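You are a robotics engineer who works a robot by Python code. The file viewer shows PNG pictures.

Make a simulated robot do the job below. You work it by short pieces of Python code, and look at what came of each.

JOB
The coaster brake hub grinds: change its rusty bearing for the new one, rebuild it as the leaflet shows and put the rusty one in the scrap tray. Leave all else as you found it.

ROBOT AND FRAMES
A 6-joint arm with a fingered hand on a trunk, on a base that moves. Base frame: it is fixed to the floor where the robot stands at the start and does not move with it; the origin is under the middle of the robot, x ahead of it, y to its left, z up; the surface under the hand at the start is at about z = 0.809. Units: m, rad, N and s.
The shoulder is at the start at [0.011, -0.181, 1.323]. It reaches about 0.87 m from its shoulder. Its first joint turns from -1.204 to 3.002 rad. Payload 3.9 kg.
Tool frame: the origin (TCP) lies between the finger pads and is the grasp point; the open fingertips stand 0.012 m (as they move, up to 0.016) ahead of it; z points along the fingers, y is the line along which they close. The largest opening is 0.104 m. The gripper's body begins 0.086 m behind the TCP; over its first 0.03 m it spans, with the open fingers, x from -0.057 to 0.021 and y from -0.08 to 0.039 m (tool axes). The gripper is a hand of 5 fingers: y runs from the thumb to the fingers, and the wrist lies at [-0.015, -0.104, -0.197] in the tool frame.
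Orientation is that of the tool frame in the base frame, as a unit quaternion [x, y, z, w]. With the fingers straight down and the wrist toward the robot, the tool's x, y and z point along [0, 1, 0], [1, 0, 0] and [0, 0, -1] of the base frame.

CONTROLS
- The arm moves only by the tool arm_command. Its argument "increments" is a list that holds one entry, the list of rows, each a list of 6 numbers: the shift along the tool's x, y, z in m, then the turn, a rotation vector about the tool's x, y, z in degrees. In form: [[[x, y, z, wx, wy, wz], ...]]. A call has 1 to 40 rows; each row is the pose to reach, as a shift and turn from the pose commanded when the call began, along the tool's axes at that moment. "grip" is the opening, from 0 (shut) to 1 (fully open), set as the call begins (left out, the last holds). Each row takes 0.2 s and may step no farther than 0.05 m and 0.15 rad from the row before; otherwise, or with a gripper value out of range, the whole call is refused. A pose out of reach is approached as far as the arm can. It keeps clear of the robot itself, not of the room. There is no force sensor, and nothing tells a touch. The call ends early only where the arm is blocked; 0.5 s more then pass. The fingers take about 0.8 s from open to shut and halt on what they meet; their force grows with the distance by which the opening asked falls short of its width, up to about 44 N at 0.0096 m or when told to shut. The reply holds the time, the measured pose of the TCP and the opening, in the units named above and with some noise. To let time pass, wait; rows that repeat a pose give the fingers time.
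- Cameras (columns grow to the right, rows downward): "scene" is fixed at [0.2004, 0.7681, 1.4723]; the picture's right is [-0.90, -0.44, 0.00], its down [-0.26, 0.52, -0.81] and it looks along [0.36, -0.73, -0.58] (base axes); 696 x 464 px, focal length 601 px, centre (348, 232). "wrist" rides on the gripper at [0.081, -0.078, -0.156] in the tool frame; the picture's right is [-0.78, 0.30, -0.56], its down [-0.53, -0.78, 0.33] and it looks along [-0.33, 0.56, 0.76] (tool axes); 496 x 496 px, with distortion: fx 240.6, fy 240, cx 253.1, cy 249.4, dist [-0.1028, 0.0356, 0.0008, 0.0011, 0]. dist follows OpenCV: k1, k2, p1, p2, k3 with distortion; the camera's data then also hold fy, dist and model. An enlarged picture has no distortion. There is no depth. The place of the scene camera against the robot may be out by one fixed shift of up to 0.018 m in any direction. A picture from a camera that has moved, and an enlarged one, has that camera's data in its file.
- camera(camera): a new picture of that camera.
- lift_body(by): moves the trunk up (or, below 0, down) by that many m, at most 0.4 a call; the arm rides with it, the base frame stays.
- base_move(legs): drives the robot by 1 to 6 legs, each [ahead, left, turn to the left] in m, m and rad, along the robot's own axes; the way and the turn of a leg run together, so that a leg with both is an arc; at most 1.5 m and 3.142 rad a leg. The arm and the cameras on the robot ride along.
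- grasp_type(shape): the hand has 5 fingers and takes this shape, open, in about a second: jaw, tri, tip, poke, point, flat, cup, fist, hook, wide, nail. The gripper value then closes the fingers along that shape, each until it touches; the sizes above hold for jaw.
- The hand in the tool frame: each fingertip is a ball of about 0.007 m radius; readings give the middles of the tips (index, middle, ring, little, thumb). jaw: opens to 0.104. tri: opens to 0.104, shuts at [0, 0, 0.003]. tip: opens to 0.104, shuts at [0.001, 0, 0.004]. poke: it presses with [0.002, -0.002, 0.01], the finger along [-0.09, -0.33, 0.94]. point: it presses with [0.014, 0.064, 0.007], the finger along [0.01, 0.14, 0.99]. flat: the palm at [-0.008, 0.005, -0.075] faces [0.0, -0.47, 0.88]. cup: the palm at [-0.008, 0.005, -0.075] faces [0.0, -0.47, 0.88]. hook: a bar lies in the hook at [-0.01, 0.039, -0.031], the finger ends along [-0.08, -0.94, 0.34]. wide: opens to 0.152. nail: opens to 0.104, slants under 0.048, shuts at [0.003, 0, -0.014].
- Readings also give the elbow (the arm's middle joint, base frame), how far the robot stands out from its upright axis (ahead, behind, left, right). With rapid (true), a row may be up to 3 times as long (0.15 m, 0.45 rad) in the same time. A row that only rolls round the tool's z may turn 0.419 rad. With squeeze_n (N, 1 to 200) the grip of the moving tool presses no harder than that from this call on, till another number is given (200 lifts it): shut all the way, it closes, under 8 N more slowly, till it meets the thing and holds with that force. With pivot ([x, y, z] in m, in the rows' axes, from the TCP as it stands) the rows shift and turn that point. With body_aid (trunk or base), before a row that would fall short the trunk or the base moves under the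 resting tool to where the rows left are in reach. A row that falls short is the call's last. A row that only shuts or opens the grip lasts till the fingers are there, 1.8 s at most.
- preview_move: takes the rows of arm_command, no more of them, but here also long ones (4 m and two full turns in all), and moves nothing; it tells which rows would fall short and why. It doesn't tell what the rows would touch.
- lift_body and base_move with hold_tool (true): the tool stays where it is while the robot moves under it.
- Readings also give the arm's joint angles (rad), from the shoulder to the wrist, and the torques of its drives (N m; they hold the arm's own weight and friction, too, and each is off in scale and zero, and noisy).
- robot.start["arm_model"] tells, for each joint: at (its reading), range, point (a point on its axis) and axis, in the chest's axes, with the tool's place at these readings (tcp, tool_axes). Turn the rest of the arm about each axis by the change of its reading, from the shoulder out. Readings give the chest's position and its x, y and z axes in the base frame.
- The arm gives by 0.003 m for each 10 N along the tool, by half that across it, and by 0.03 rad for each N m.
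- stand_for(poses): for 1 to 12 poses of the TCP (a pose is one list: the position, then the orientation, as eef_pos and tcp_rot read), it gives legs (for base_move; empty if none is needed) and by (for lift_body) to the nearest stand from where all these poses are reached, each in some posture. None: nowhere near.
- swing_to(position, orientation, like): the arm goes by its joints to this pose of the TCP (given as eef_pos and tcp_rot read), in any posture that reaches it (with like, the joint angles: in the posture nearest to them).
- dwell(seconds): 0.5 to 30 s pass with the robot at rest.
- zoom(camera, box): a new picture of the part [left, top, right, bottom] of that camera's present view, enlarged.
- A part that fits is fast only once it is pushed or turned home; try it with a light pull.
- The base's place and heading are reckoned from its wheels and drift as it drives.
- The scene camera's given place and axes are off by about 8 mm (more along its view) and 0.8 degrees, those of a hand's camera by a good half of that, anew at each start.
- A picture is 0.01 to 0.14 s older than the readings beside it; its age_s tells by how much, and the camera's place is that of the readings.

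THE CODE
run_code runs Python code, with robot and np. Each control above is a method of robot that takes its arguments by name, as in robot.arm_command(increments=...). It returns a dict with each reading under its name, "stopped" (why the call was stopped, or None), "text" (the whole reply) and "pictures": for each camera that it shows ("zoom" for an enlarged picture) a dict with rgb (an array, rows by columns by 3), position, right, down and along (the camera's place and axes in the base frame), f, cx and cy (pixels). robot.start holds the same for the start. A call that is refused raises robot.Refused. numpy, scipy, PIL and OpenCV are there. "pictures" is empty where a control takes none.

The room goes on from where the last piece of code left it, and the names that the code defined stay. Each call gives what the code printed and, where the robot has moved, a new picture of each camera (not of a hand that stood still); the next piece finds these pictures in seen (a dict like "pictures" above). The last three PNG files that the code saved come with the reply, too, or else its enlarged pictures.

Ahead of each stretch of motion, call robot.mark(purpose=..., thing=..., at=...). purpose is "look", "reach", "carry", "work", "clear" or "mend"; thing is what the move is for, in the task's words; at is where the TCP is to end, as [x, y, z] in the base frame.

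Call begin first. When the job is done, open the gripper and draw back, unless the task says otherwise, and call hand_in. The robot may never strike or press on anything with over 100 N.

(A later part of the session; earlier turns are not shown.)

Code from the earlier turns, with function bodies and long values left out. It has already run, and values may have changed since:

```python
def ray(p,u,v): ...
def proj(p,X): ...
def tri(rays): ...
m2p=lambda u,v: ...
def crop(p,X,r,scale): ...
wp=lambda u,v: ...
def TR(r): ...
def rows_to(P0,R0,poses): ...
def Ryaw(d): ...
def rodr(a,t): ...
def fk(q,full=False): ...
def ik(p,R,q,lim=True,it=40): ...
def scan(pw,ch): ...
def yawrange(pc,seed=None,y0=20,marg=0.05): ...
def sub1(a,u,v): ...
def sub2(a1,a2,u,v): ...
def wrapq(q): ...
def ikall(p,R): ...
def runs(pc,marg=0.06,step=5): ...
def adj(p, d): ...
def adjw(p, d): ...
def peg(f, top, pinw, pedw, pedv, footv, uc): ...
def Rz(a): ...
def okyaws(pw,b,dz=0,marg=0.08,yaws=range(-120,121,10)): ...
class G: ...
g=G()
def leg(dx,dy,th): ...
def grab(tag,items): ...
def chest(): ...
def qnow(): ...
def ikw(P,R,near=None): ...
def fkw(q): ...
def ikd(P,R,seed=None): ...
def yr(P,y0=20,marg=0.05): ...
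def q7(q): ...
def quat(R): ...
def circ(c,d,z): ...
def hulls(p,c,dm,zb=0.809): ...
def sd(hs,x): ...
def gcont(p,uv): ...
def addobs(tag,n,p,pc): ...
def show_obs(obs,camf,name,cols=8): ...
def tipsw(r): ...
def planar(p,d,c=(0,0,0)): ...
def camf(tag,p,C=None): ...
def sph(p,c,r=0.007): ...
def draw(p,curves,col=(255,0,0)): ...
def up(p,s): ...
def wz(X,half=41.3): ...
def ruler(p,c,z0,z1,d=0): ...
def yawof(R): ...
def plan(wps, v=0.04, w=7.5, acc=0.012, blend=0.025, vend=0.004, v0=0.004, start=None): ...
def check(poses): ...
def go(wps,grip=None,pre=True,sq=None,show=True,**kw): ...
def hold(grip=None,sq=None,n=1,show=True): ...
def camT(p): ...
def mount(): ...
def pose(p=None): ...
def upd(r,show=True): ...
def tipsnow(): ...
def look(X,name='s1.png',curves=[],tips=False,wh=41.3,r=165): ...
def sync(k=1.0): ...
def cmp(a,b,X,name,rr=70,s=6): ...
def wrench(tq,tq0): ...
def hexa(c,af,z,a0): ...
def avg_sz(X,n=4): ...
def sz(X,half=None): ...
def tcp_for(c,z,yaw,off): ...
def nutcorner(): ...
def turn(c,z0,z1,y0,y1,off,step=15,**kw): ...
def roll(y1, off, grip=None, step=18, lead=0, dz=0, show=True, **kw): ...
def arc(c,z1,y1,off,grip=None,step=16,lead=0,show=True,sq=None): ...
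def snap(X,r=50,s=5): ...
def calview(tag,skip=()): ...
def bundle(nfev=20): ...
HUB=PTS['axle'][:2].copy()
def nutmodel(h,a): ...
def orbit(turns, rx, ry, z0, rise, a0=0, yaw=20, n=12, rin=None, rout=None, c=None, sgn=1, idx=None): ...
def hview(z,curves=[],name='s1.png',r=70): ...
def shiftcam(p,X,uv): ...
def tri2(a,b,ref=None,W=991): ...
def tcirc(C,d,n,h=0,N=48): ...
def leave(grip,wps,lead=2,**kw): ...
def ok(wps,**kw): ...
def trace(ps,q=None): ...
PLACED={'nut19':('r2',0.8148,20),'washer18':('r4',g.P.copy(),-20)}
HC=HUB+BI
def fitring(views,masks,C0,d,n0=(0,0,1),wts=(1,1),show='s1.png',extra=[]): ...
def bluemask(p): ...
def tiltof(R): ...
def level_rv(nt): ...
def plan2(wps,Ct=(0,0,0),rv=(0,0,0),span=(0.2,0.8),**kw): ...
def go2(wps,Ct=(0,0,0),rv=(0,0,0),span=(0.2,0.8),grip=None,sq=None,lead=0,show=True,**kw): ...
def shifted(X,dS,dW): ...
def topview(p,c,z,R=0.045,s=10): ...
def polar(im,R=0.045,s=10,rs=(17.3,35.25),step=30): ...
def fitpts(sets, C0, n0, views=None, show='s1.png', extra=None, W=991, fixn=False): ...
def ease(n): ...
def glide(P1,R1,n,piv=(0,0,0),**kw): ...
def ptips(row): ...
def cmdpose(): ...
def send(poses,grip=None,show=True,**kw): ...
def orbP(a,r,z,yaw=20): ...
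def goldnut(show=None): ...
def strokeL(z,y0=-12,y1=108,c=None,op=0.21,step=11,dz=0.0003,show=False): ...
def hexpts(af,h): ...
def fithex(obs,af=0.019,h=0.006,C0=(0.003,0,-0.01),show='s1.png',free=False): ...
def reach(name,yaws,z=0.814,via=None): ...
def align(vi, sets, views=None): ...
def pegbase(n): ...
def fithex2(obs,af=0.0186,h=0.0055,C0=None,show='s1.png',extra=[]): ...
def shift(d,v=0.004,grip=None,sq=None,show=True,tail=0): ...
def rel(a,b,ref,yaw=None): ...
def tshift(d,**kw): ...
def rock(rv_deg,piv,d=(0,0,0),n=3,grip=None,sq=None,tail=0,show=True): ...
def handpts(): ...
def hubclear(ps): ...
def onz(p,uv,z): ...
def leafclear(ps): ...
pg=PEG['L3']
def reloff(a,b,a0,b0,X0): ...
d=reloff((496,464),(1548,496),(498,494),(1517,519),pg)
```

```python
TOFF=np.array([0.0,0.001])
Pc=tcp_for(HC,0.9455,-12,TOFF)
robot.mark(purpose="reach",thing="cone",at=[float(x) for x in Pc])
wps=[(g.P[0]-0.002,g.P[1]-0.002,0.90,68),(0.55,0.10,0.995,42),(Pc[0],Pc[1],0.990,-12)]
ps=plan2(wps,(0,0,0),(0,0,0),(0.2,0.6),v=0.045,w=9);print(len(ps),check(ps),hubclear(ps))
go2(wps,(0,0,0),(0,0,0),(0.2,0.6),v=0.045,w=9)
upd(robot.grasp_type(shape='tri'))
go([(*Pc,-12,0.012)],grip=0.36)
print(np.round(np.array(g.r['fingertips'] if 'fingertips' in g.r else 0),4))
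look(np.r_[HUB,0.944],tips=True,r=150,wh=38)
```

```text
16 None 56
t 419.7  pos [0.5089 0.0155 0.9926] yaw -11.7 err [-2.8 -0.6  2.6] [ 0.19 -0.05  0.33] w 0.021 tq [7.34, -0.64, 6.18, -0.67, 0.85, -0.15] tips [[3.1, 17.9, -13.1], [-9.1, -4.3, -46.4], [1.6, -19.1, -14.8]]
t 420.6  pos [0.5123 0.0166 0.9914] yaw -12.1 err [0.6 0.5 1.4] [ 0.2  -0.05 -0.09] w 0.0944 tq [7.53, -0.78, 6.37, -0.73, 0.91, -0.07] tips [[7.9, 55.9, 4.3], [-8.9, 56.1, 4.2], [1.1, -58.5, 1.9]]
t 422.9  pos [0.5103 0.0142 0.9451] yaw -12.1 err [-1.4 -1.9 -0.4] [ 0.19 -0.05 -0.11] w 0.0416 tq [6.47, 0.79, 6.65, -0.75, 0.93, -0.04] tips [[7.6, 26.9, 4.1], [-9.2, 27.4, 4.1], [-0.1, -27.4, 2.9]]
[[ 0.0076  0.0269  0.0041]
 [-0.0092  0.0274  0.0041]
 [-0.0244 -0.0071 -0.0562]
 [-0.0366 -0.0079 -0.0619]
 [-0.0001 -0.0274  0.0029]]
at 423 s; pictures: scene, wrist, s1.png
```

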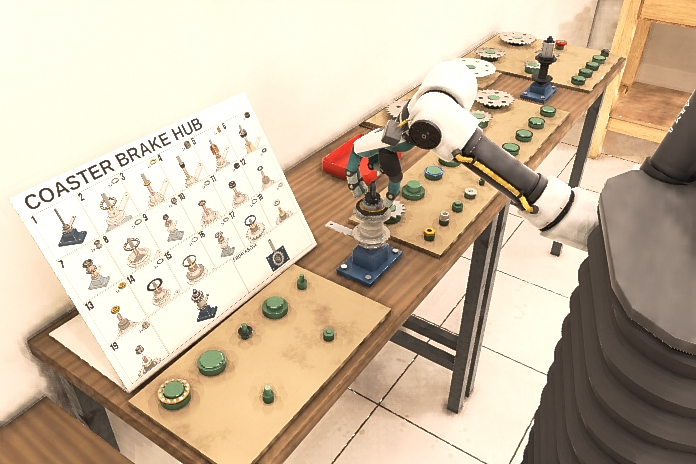

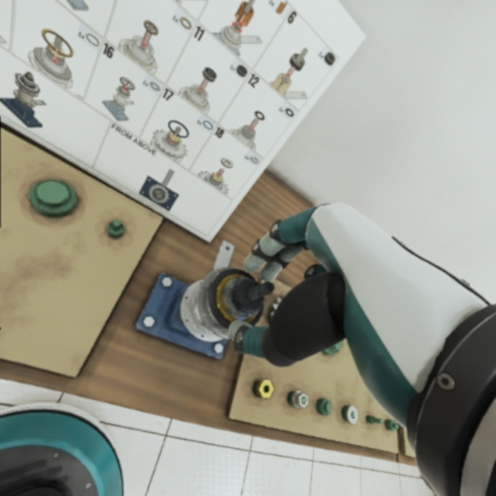

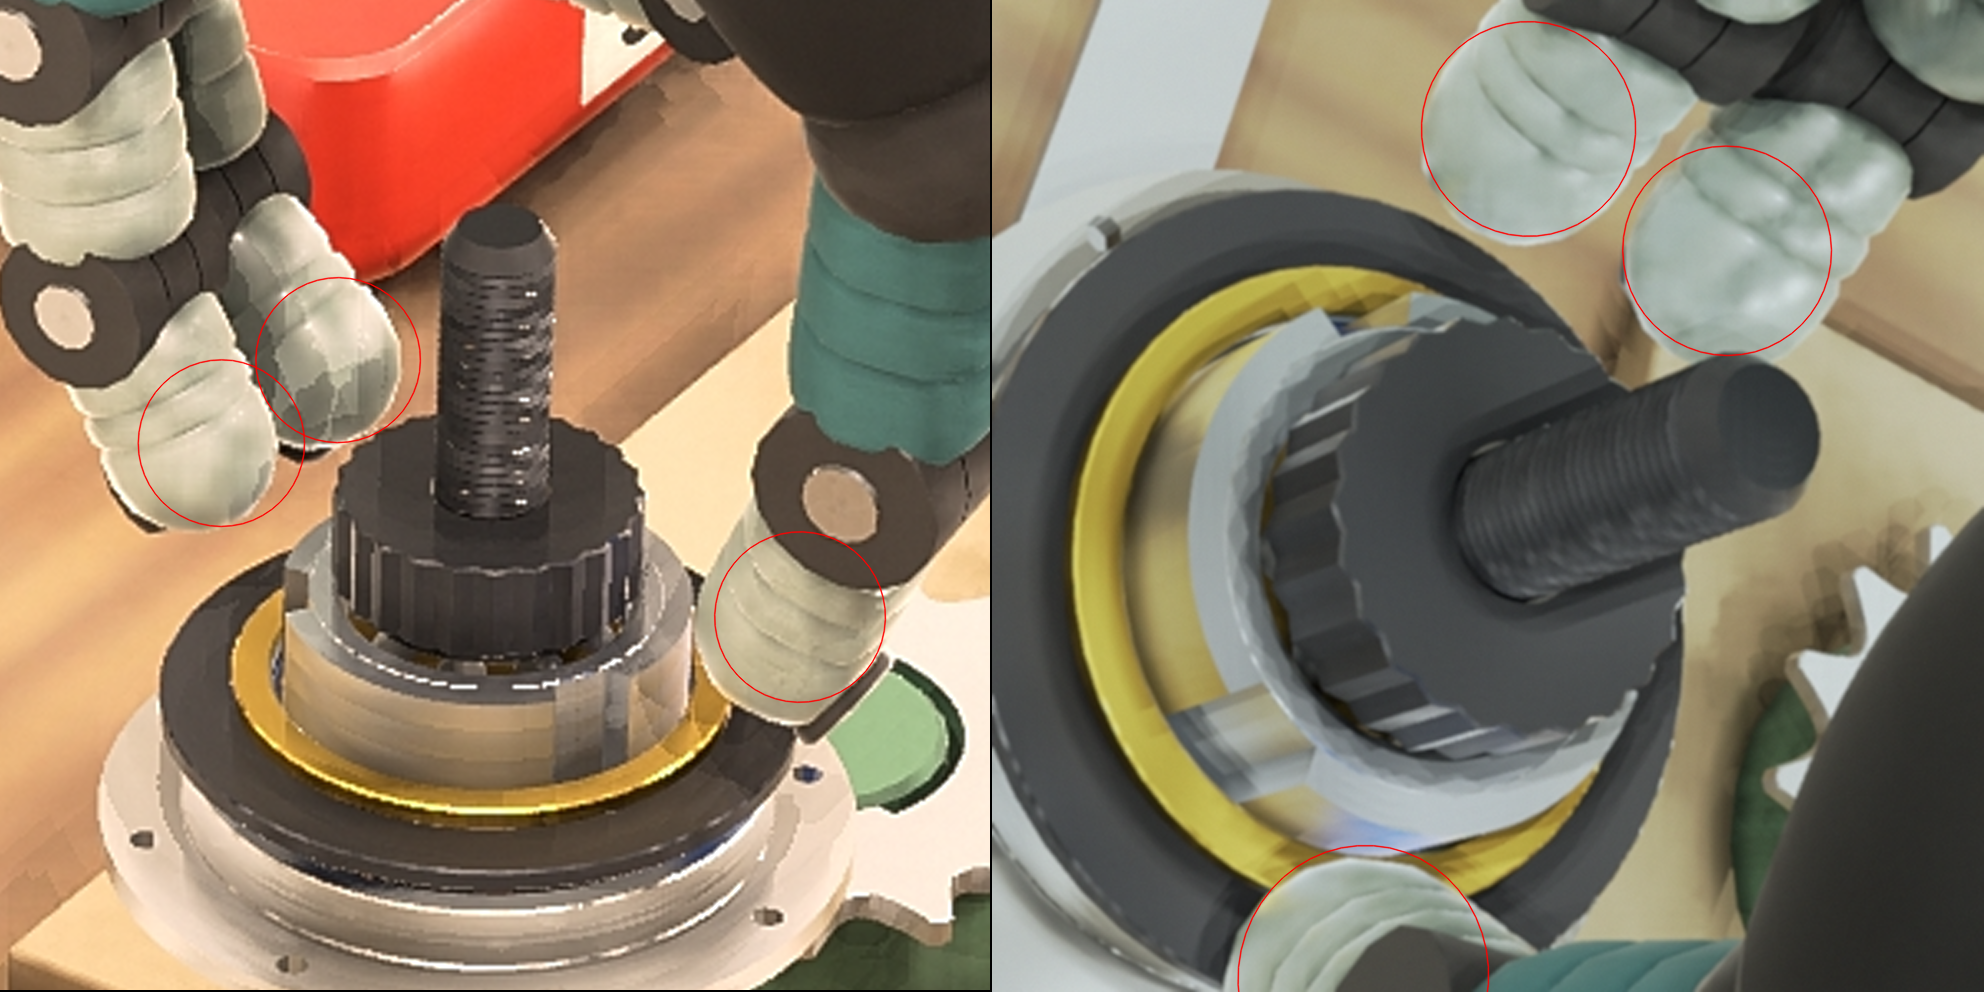

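```python
align(0,[(circ(HUB,0.026,0.9445),[(334,490),(645,500),(360,540),(440,568),(520,574),(600,555),(400,428),(590,428)])])
align(1,[(circ(HUB,0.026,0.9445),[(1337,490),(1340,550),(1358,620),(1400,685),(1500,730),(1600,715),(1680,600),(1355,400),(1430,333),(1520,320)])])
for nm,a,b in(('index',(193,448),(1528,136)),('middle',(320,365),(1732,258)),('thumb',(783,635),(1352,992)),('axle',(502,227),(1768,425))):
    print(nm,rel(a,b,np.r_[HUB,0.9445]))
```

```text
view 0 shift px [-5.2  1.4] rms 2.8
view 1 shift px [26.2 36.3] rms 6.7
index (array([ 7.2, 25.6,  2.6]), array([0.03, 0.03]))
middle (array([-9.7, 25.6,  2.3]), array([0.41, 0.41]))
thumb (array([ -1.1, -29. ,   2.9]), array([0.28, 0.28]))
axle (array([  0.4,  -0.5, -26. ]), array([0.01, 0.01]))
at 423 s; pictures: none, as the robot has not moved
```

```python
TOFF=np.array([-0.0004,0.0011])
robot.mark(purpose="work",thing="cone",at=[float(x) for x in g.P])
r0=arc(HC+[0.0004,0.0004],0.9458,-12,TOFF,grip=0,sq=30)
r1=arc(HC+[0.0004,0.0004],0.9459,8,TOFF,step=5)
look(np.r_[HUB,0.944],name='s2.png',r=150,wh=38)
r2=arc(HC+[0.0004,0.0004],0.9461,108,TOFF,step=11)
look(np.r_[HUB,0.944],r=150,wh=38)
```

```text
t 424.9  pos [0.5105 0.014  0.9454] yaw -12.2 err [-1.6 -2.9 -0.4] [ 0.14 -0.06 -0.19] w 0.0153 tq [7.59, -1.33, 7.13, -0.43, 1.37, -0.02] tips [[8.3, 15.8, 4.8], [-9.3, 13.4, 2.7], [1.3, -16.3, 1.8]]
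t 426.3  pos [0.5127 0.0156 0.9472] yaw 7.7 err [ 0.8 -0.9  1.3] [-0.34  0.14 -0.31] w 0.0152 tq [7.71, -0.43, 7.73, 0.67, 1.33, -0.05] tips [[9.6, 16.8, 4.2], [-9.7, 13.5, 2.9], [4.1, -14.6, 1.9]]
t 429.1  pos [0.5125 0.0176 0.9466] yaw 108.1 err [-0.6  2.5  0.5] [ 0.57 -0.2   0.08] w 0.0148 tq [7.68, 9.55, 6.22, 0.16, -1.57, 0.07] tips [[8.2, 16.4, 3.5], [-7.6, 13.8, 2.9], [2.9, -16.2, 1.9]]
at 429 s; pictures: scene, wrist, s2.png, s1.png
```

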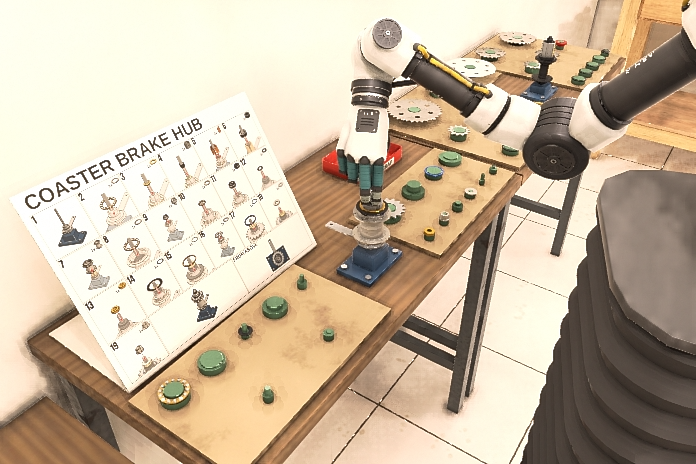

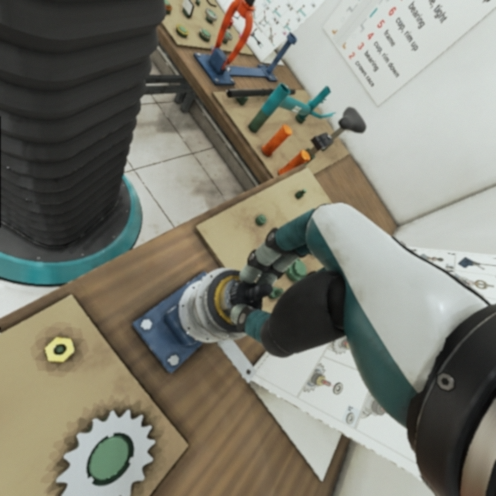

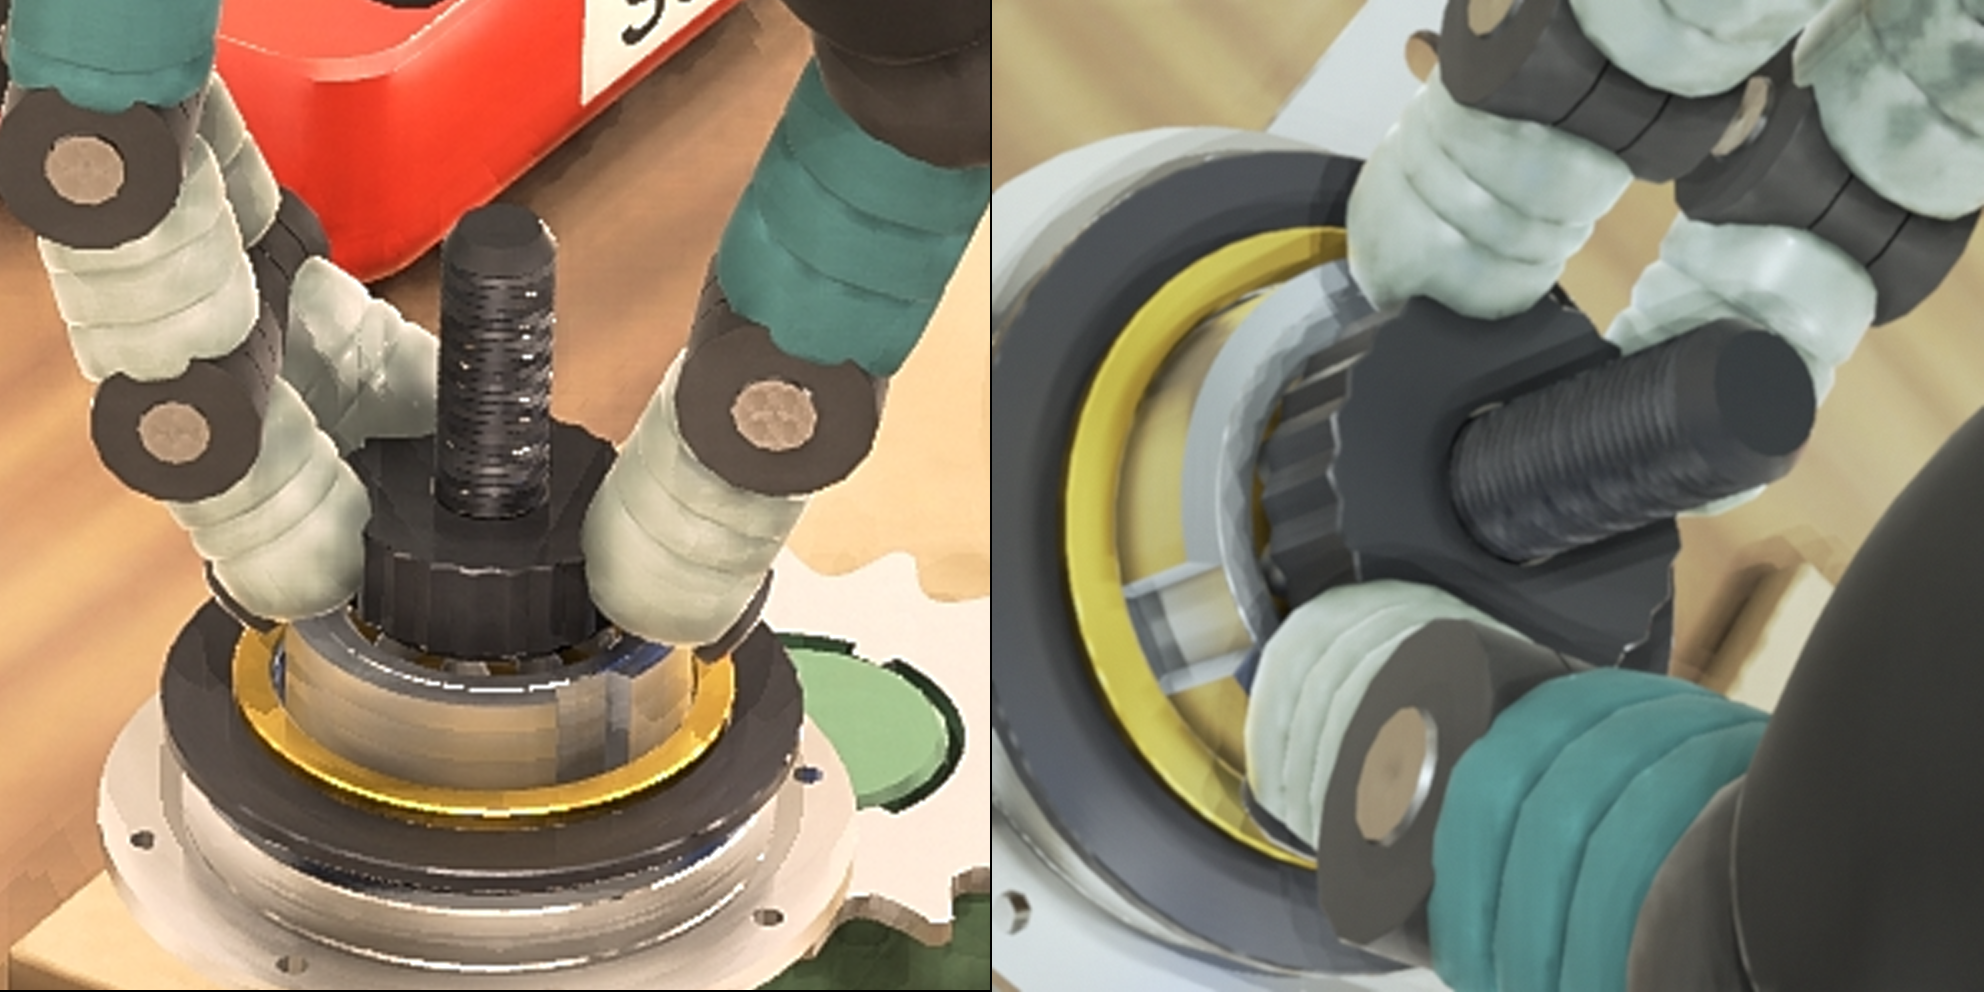

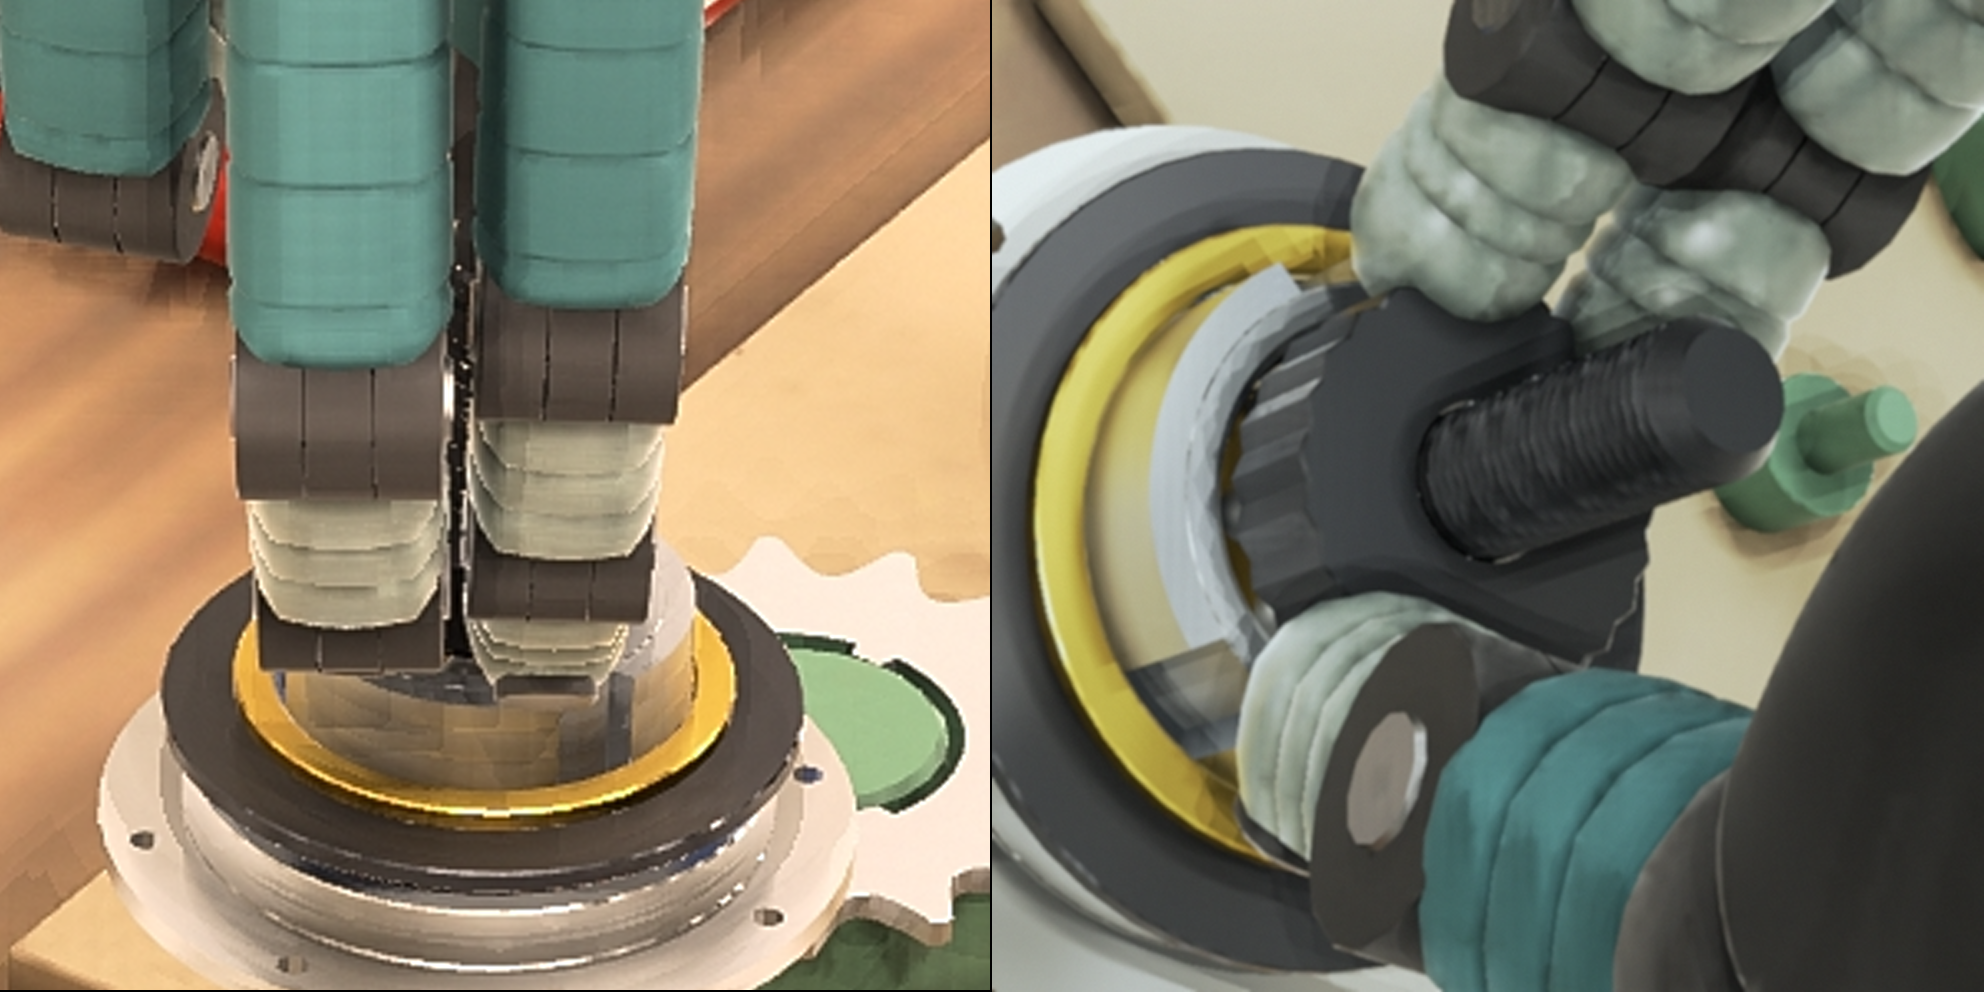

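```python
def conerise(show=None):
    X=np.r_[HUB,0.944];p=crop(camf('S',sz(X)),X,150,3.3);a=p['rgb'].astype(float).mean(2)
    xs=np.arange(562,632);ys=[]
    for x in xs:
        col=a[330:520,x];k=np.nonzero(col<75)[0]
        ys.append(330+k[0] if len(k) else np.nan)
    u=proj(p,circ(HUB,0.026,0.9445))+[-5.2,1.4];far=u[u[:,1]<u[:,1].mean()];far=far[np.argsort(far[:,0])]
    k=(proj(p,np.r_[HUB,0.9445][None])-proj(p,np.r_[HUB,0.9455][None]))[0,1]
    return round(float(np.nanmedian(np.interp(xs,far[:,0],far[:,1])-np.array(ys))/k),2)
HT=HC+[0.0002,0.0006]
arc(HT,0.9461,-12,TOFF,grip=0.27,lead=2,step=20)
print(conerise())
look(np.r_[HUB,0.944],r=150,wh=38,curves=[circ(HUB,0.026,0.9445)])
```

```text
t 432.4  pos [0.5114 0.0166 0.9474] yaw -12.0 err [-0.5 -0.5  1.3] [ 0.1  -0.06 -0.04] w 0.0293 tq [6.27, -0.88, 7.57, -0.93, 0.93, -0.04] tips [[8.5, 21.4, 3.6], [-8.5, 21.2, 3.7], [0.2, -22.1, 2.7]]
-0.03
at 432 s; pictures: scene, wrist, s1.png
```

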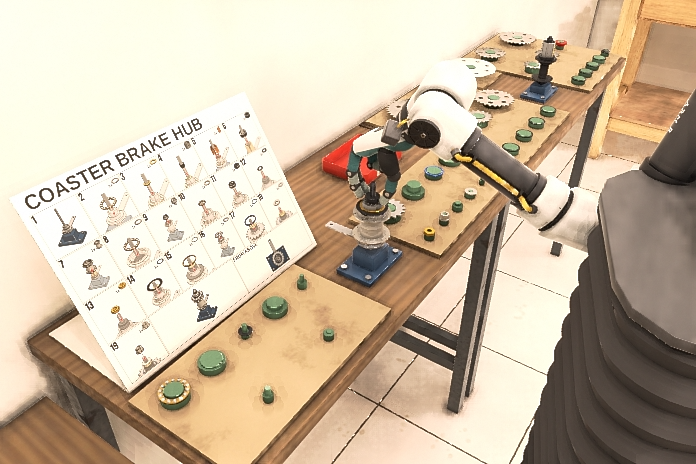

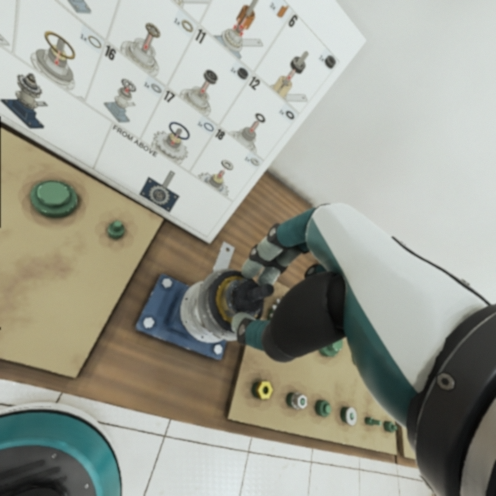

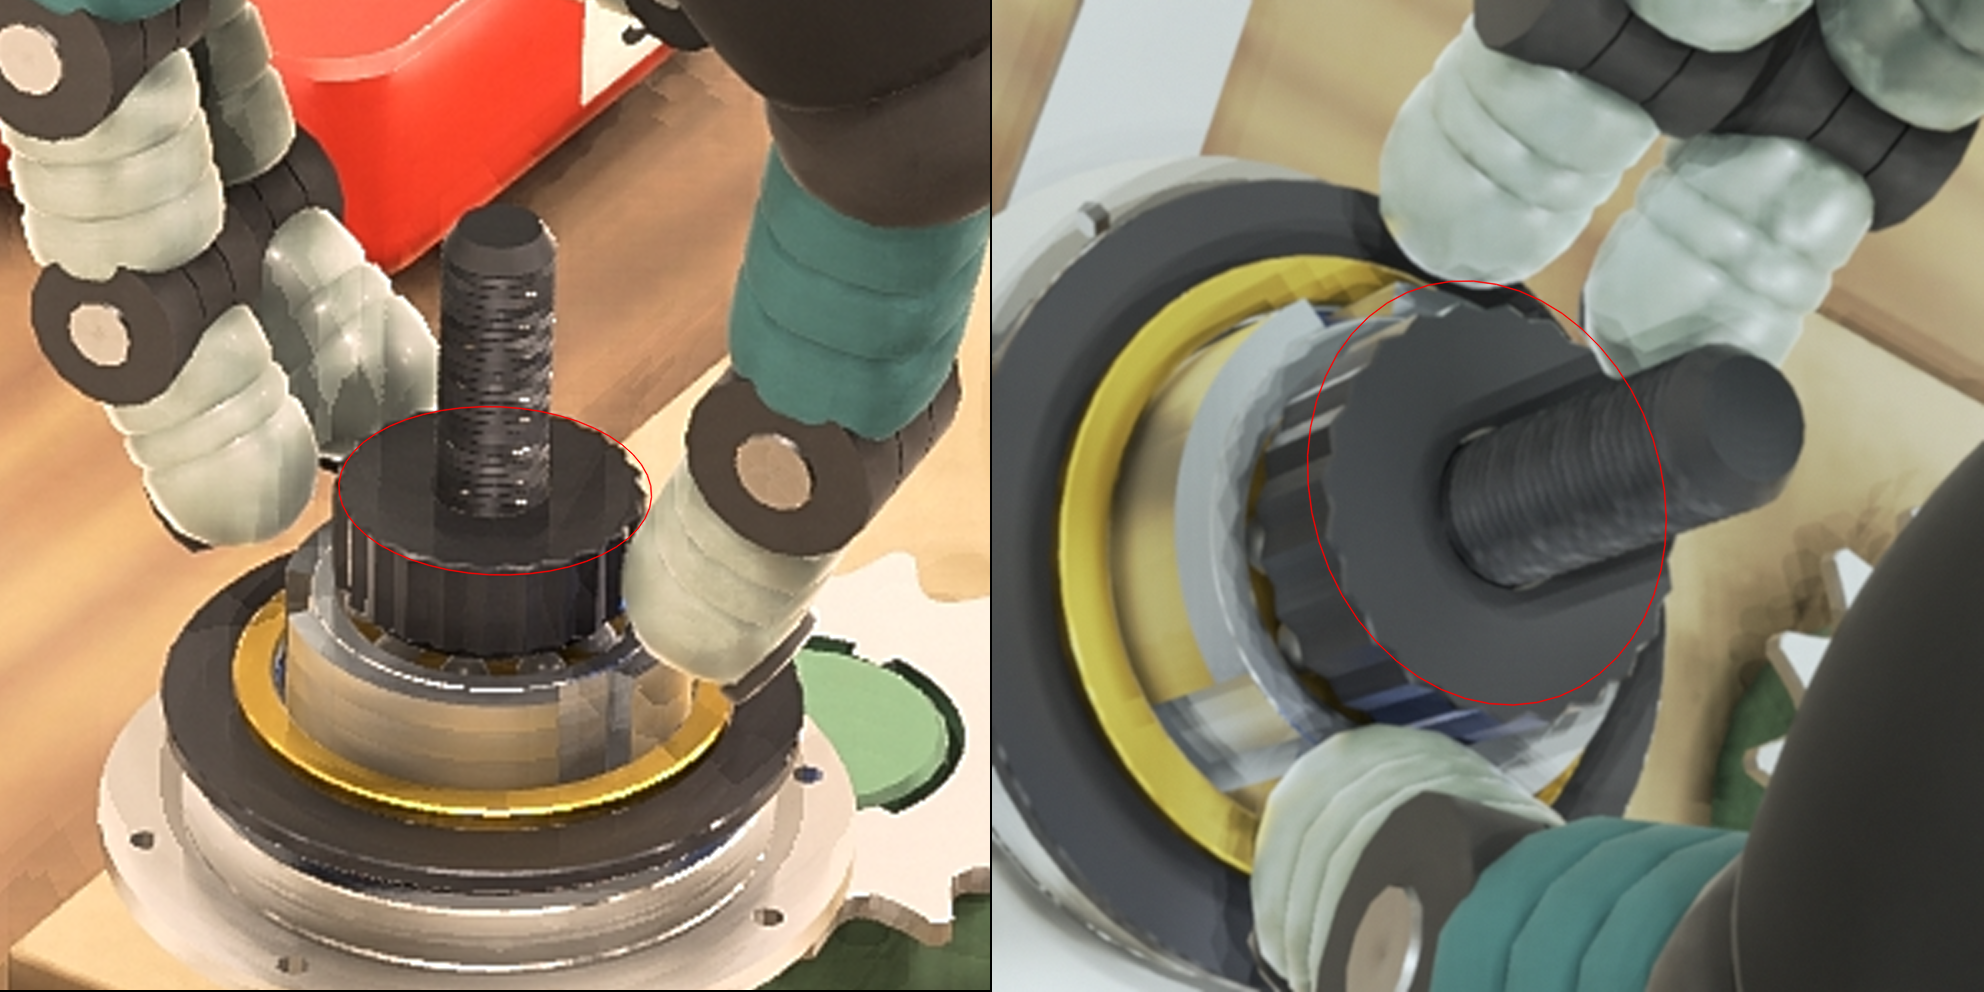

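```python
def strokeC(z,y0=-12,y1=108,sq=16,op=0.27,step=13,dz=0.0003,c=None):
    c=HT if c is None else c
    hold(0,sq,show=False)
    r=arc(c,z+dz,y1,TOFF,step=step,show=False);w=r.get('opening',r.get('gripper'))
    arc(c,z+dz,y0,TOFF,grip=op,lead=2,step=20,show=False)
zC=0.9460
for i in range(3):
    strokeC(zC);zC+=0.0002;print(conerise(),np.round(g.mP,4),g.r['time'] if 'time' in g.r else '')
look(np.r_[HUB,0.944],r=150,wh=38,curves=[circ(HUB,0.026,0.9445)])
```

```text
0.32 [0.5115 0.0176 0.9473] 
0.62 [0.5125 0.0187 0.9471] 
0.97 [0.5135 0.0167 0.947 ]
at 454 s; pictures: scene, wrist, s1.png
```

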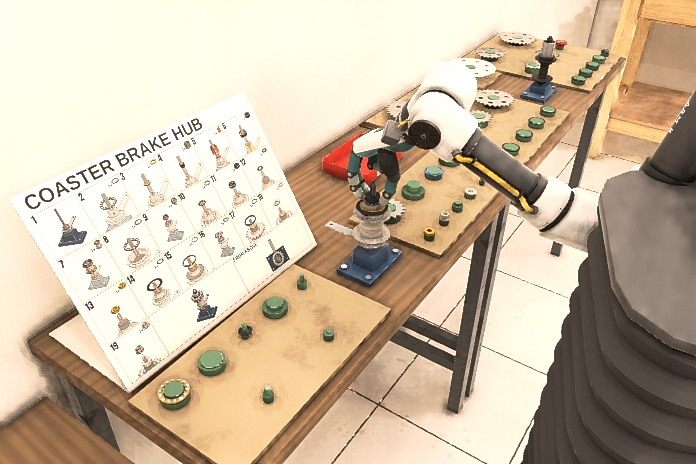

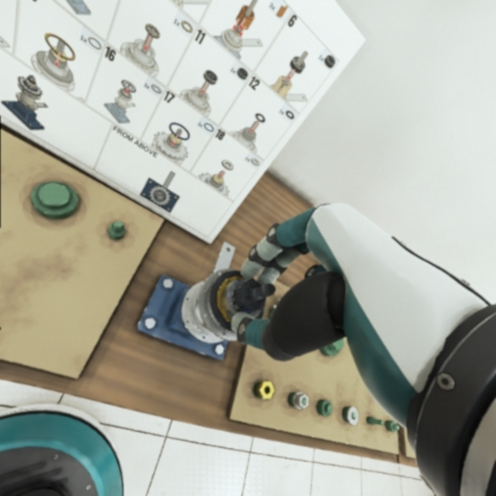

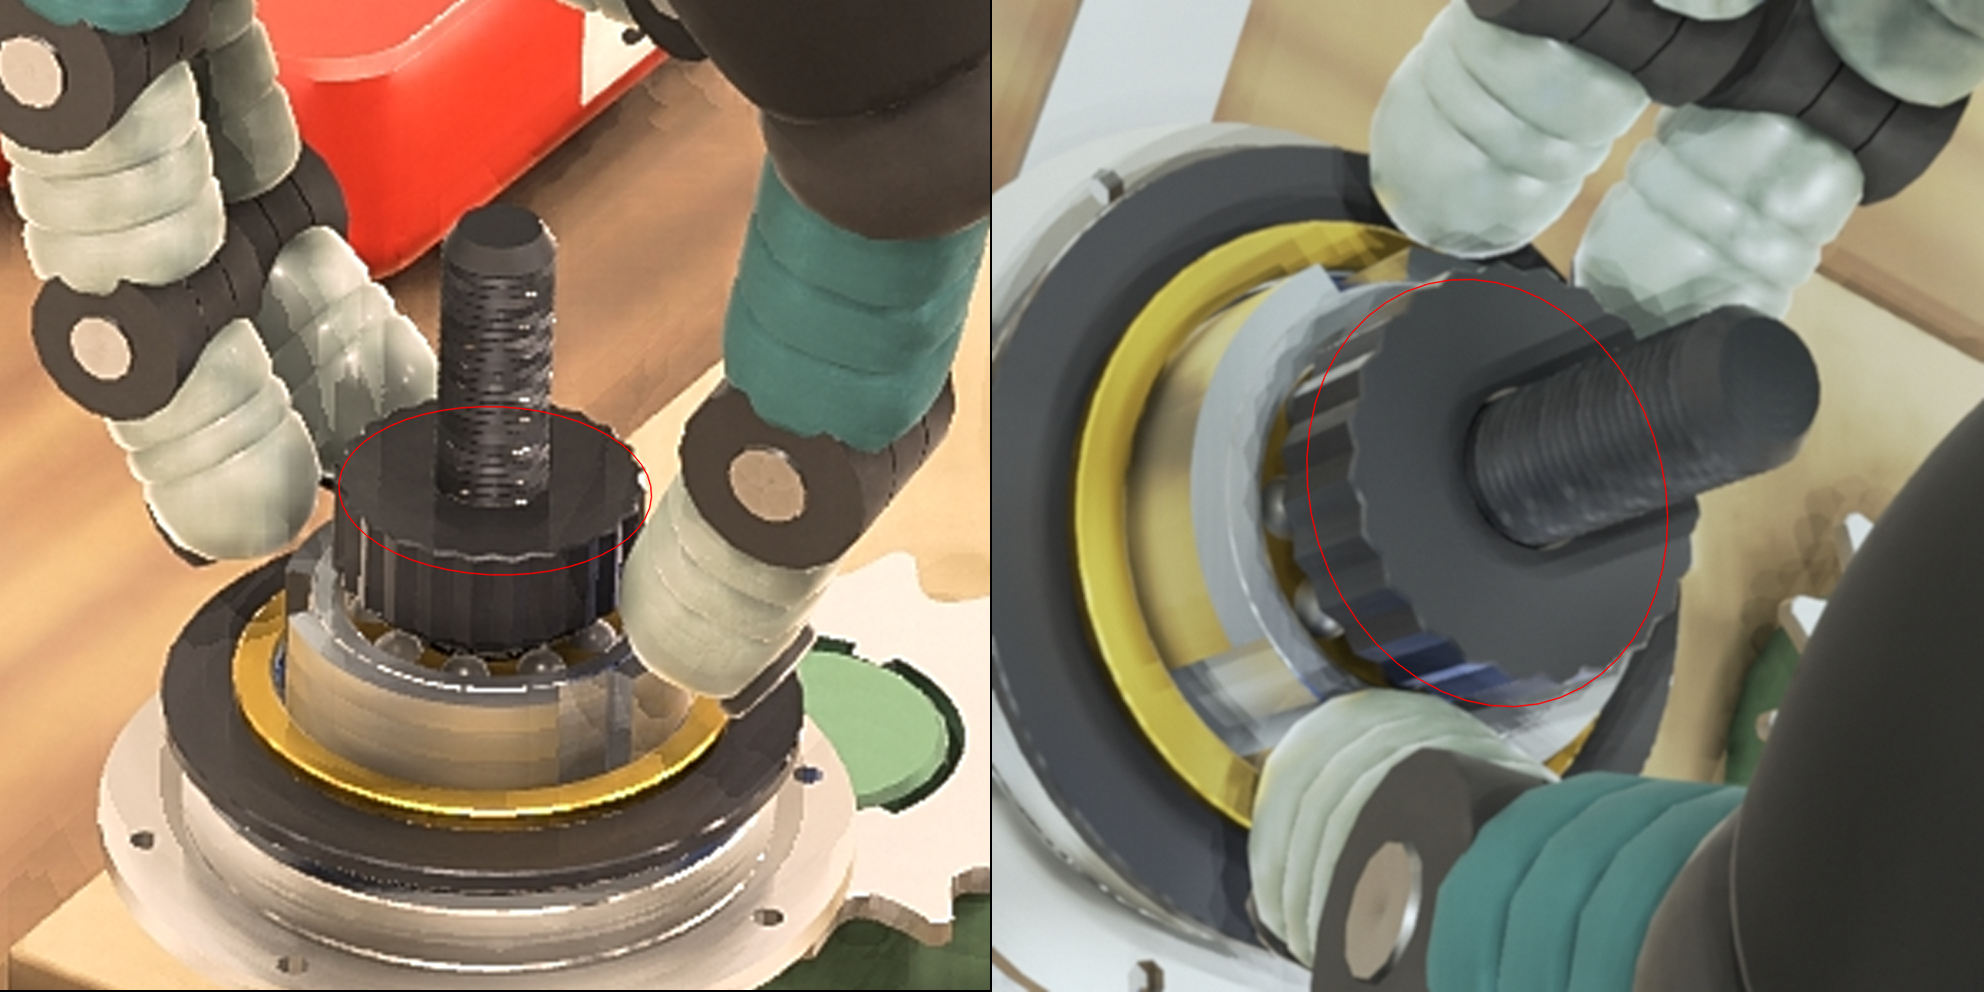

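```python
last=0.97
for i in range(7):
    strokeC(zC);zC+=0.00028;v=conerise();print(v,np.round(g.mP,4))
    if v-last<0.15:break
    last=v
look(np.r_[HUB,0.944],r=150,wh=38,curves=[circ(HUB,0.026,0.9445)])
```

```text
1.29 [0.5115 0.0174 0.9482]
1.64 [0.512  0.0155 0.9485]
1.94 [0.5114 0.0168 0.9467]
2.31 [0.5112 0.0175 0.9495]
2.67 [0.5109 0.0169 0.9485]
3.03 [0.5111 0.0167 0.9494]
3.39 [0.5104 0.0169 0.9493]
at 505 s; pictures: scene, wrist, s1.png
```

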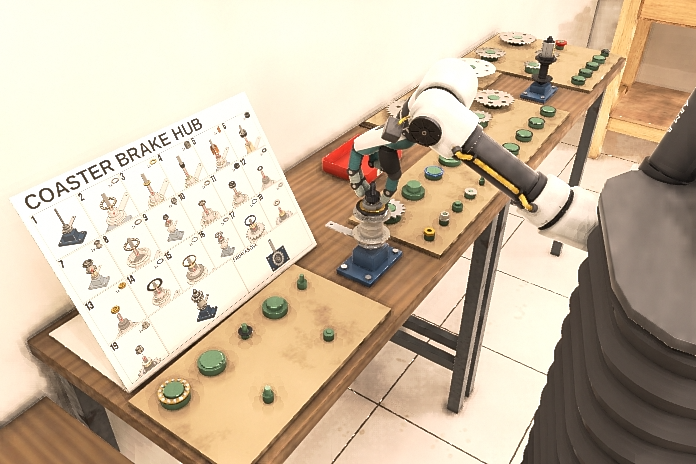

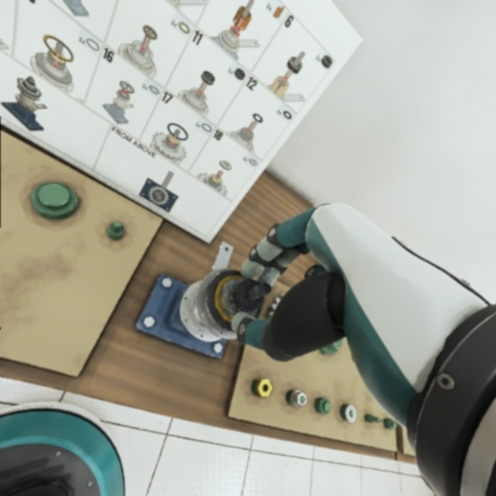

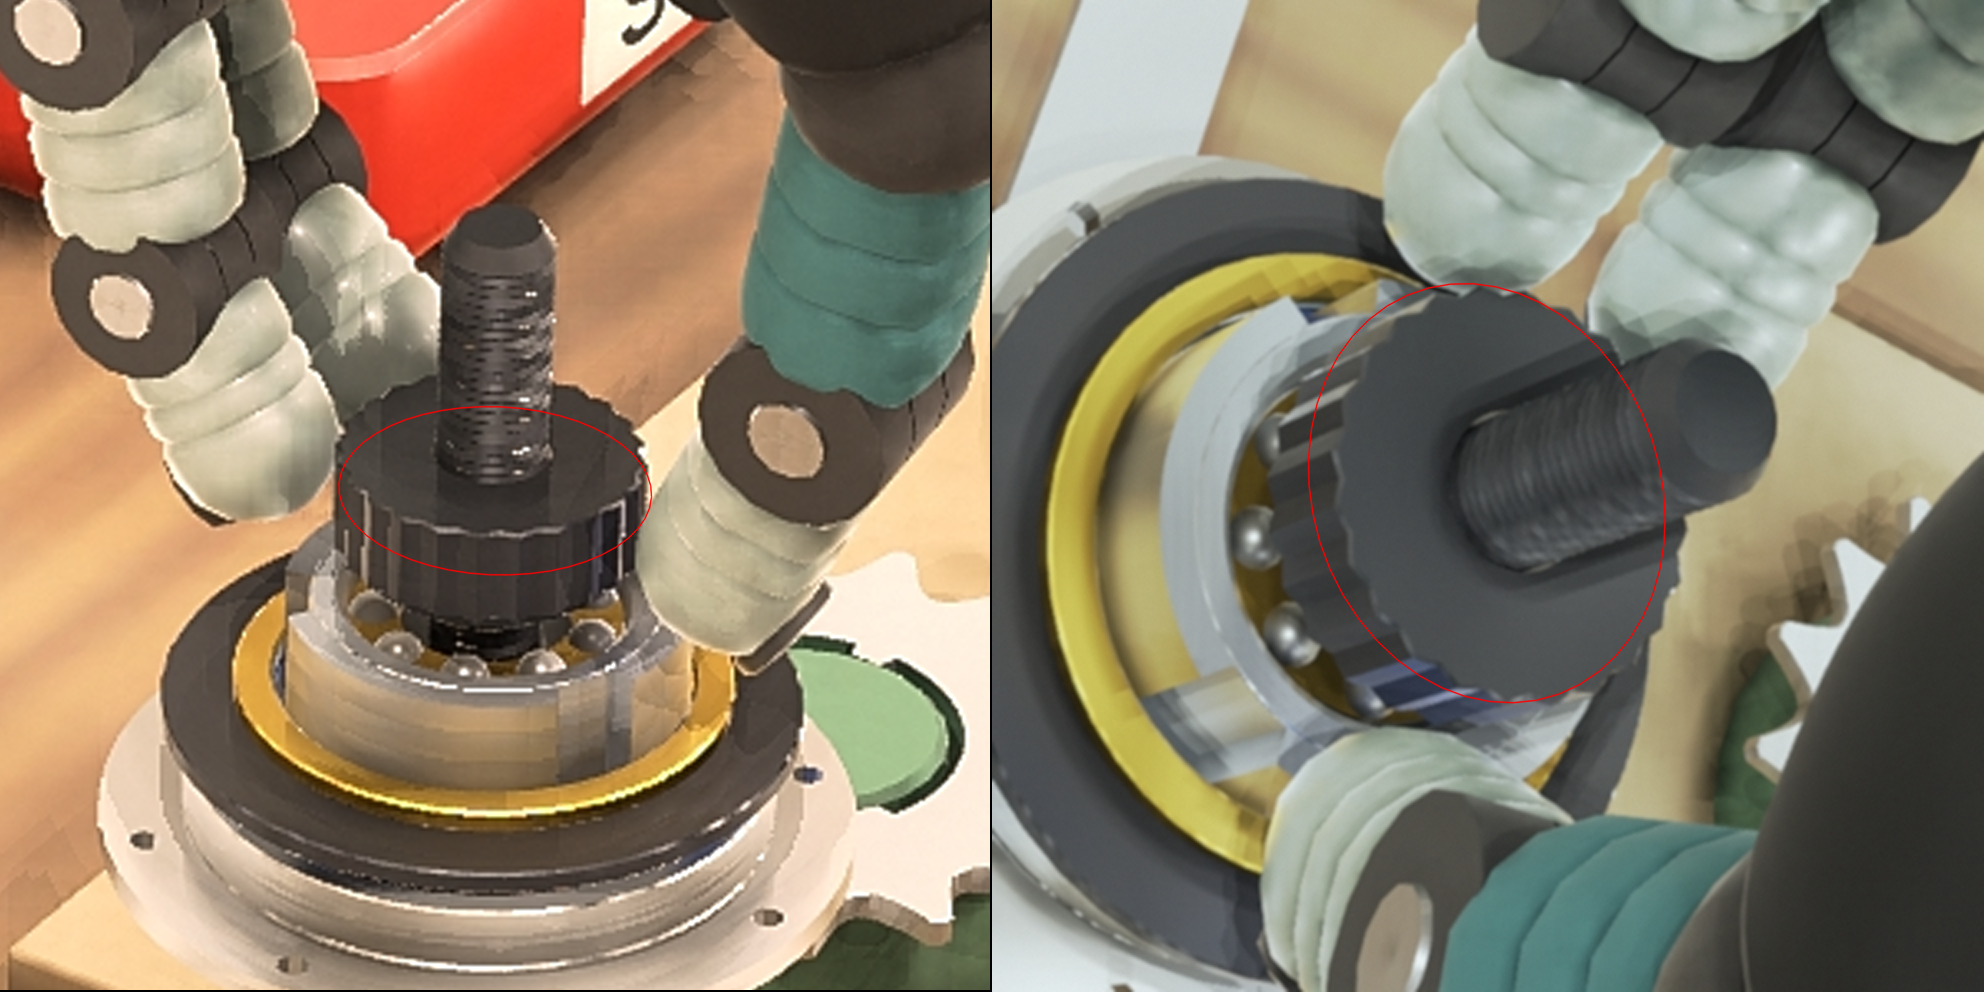

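```python
arc(HT,0.9472,-12,TOFF,grip=0,sq=9,show=False)
arc(HT,0.9476,108,TOFF,step=12)
arc(HT,0.9510,108,TOFF,step=12)
look(np.r_[HUB,0.944],r=150,wh=38)
```

```text
t 509.6  pos [0.5114 0.0163 0.9482] yaw 108.0 err [-1.5  1.   0.6] [ 0.4  -0.   -0.04] w 0.0174 tq [8.29, 8.6, 5.98, 0.17, -0.33, -0.08] tips [[8.8, 15.3, 4.7], [-8.4, 15.8, 3.8], [-1.0, -16.8, 3.0]]
t 510.3  pos [0.5102 0.016  0.9499] yaw 107.9 err [-2.6  0.7 -1.1] [ 0.26 -0.12 -0.12] w 0.0176 tq [9.27, 9.19, 6.77, 0.3, -0.56, 0.1] tips [[8.8, 15.3, 4.7], [-8.4, 15.8, 3.8], [-1.0, -16.8, 3.0]]
at 510 s; pictures: scene, wrist, s1.png
```

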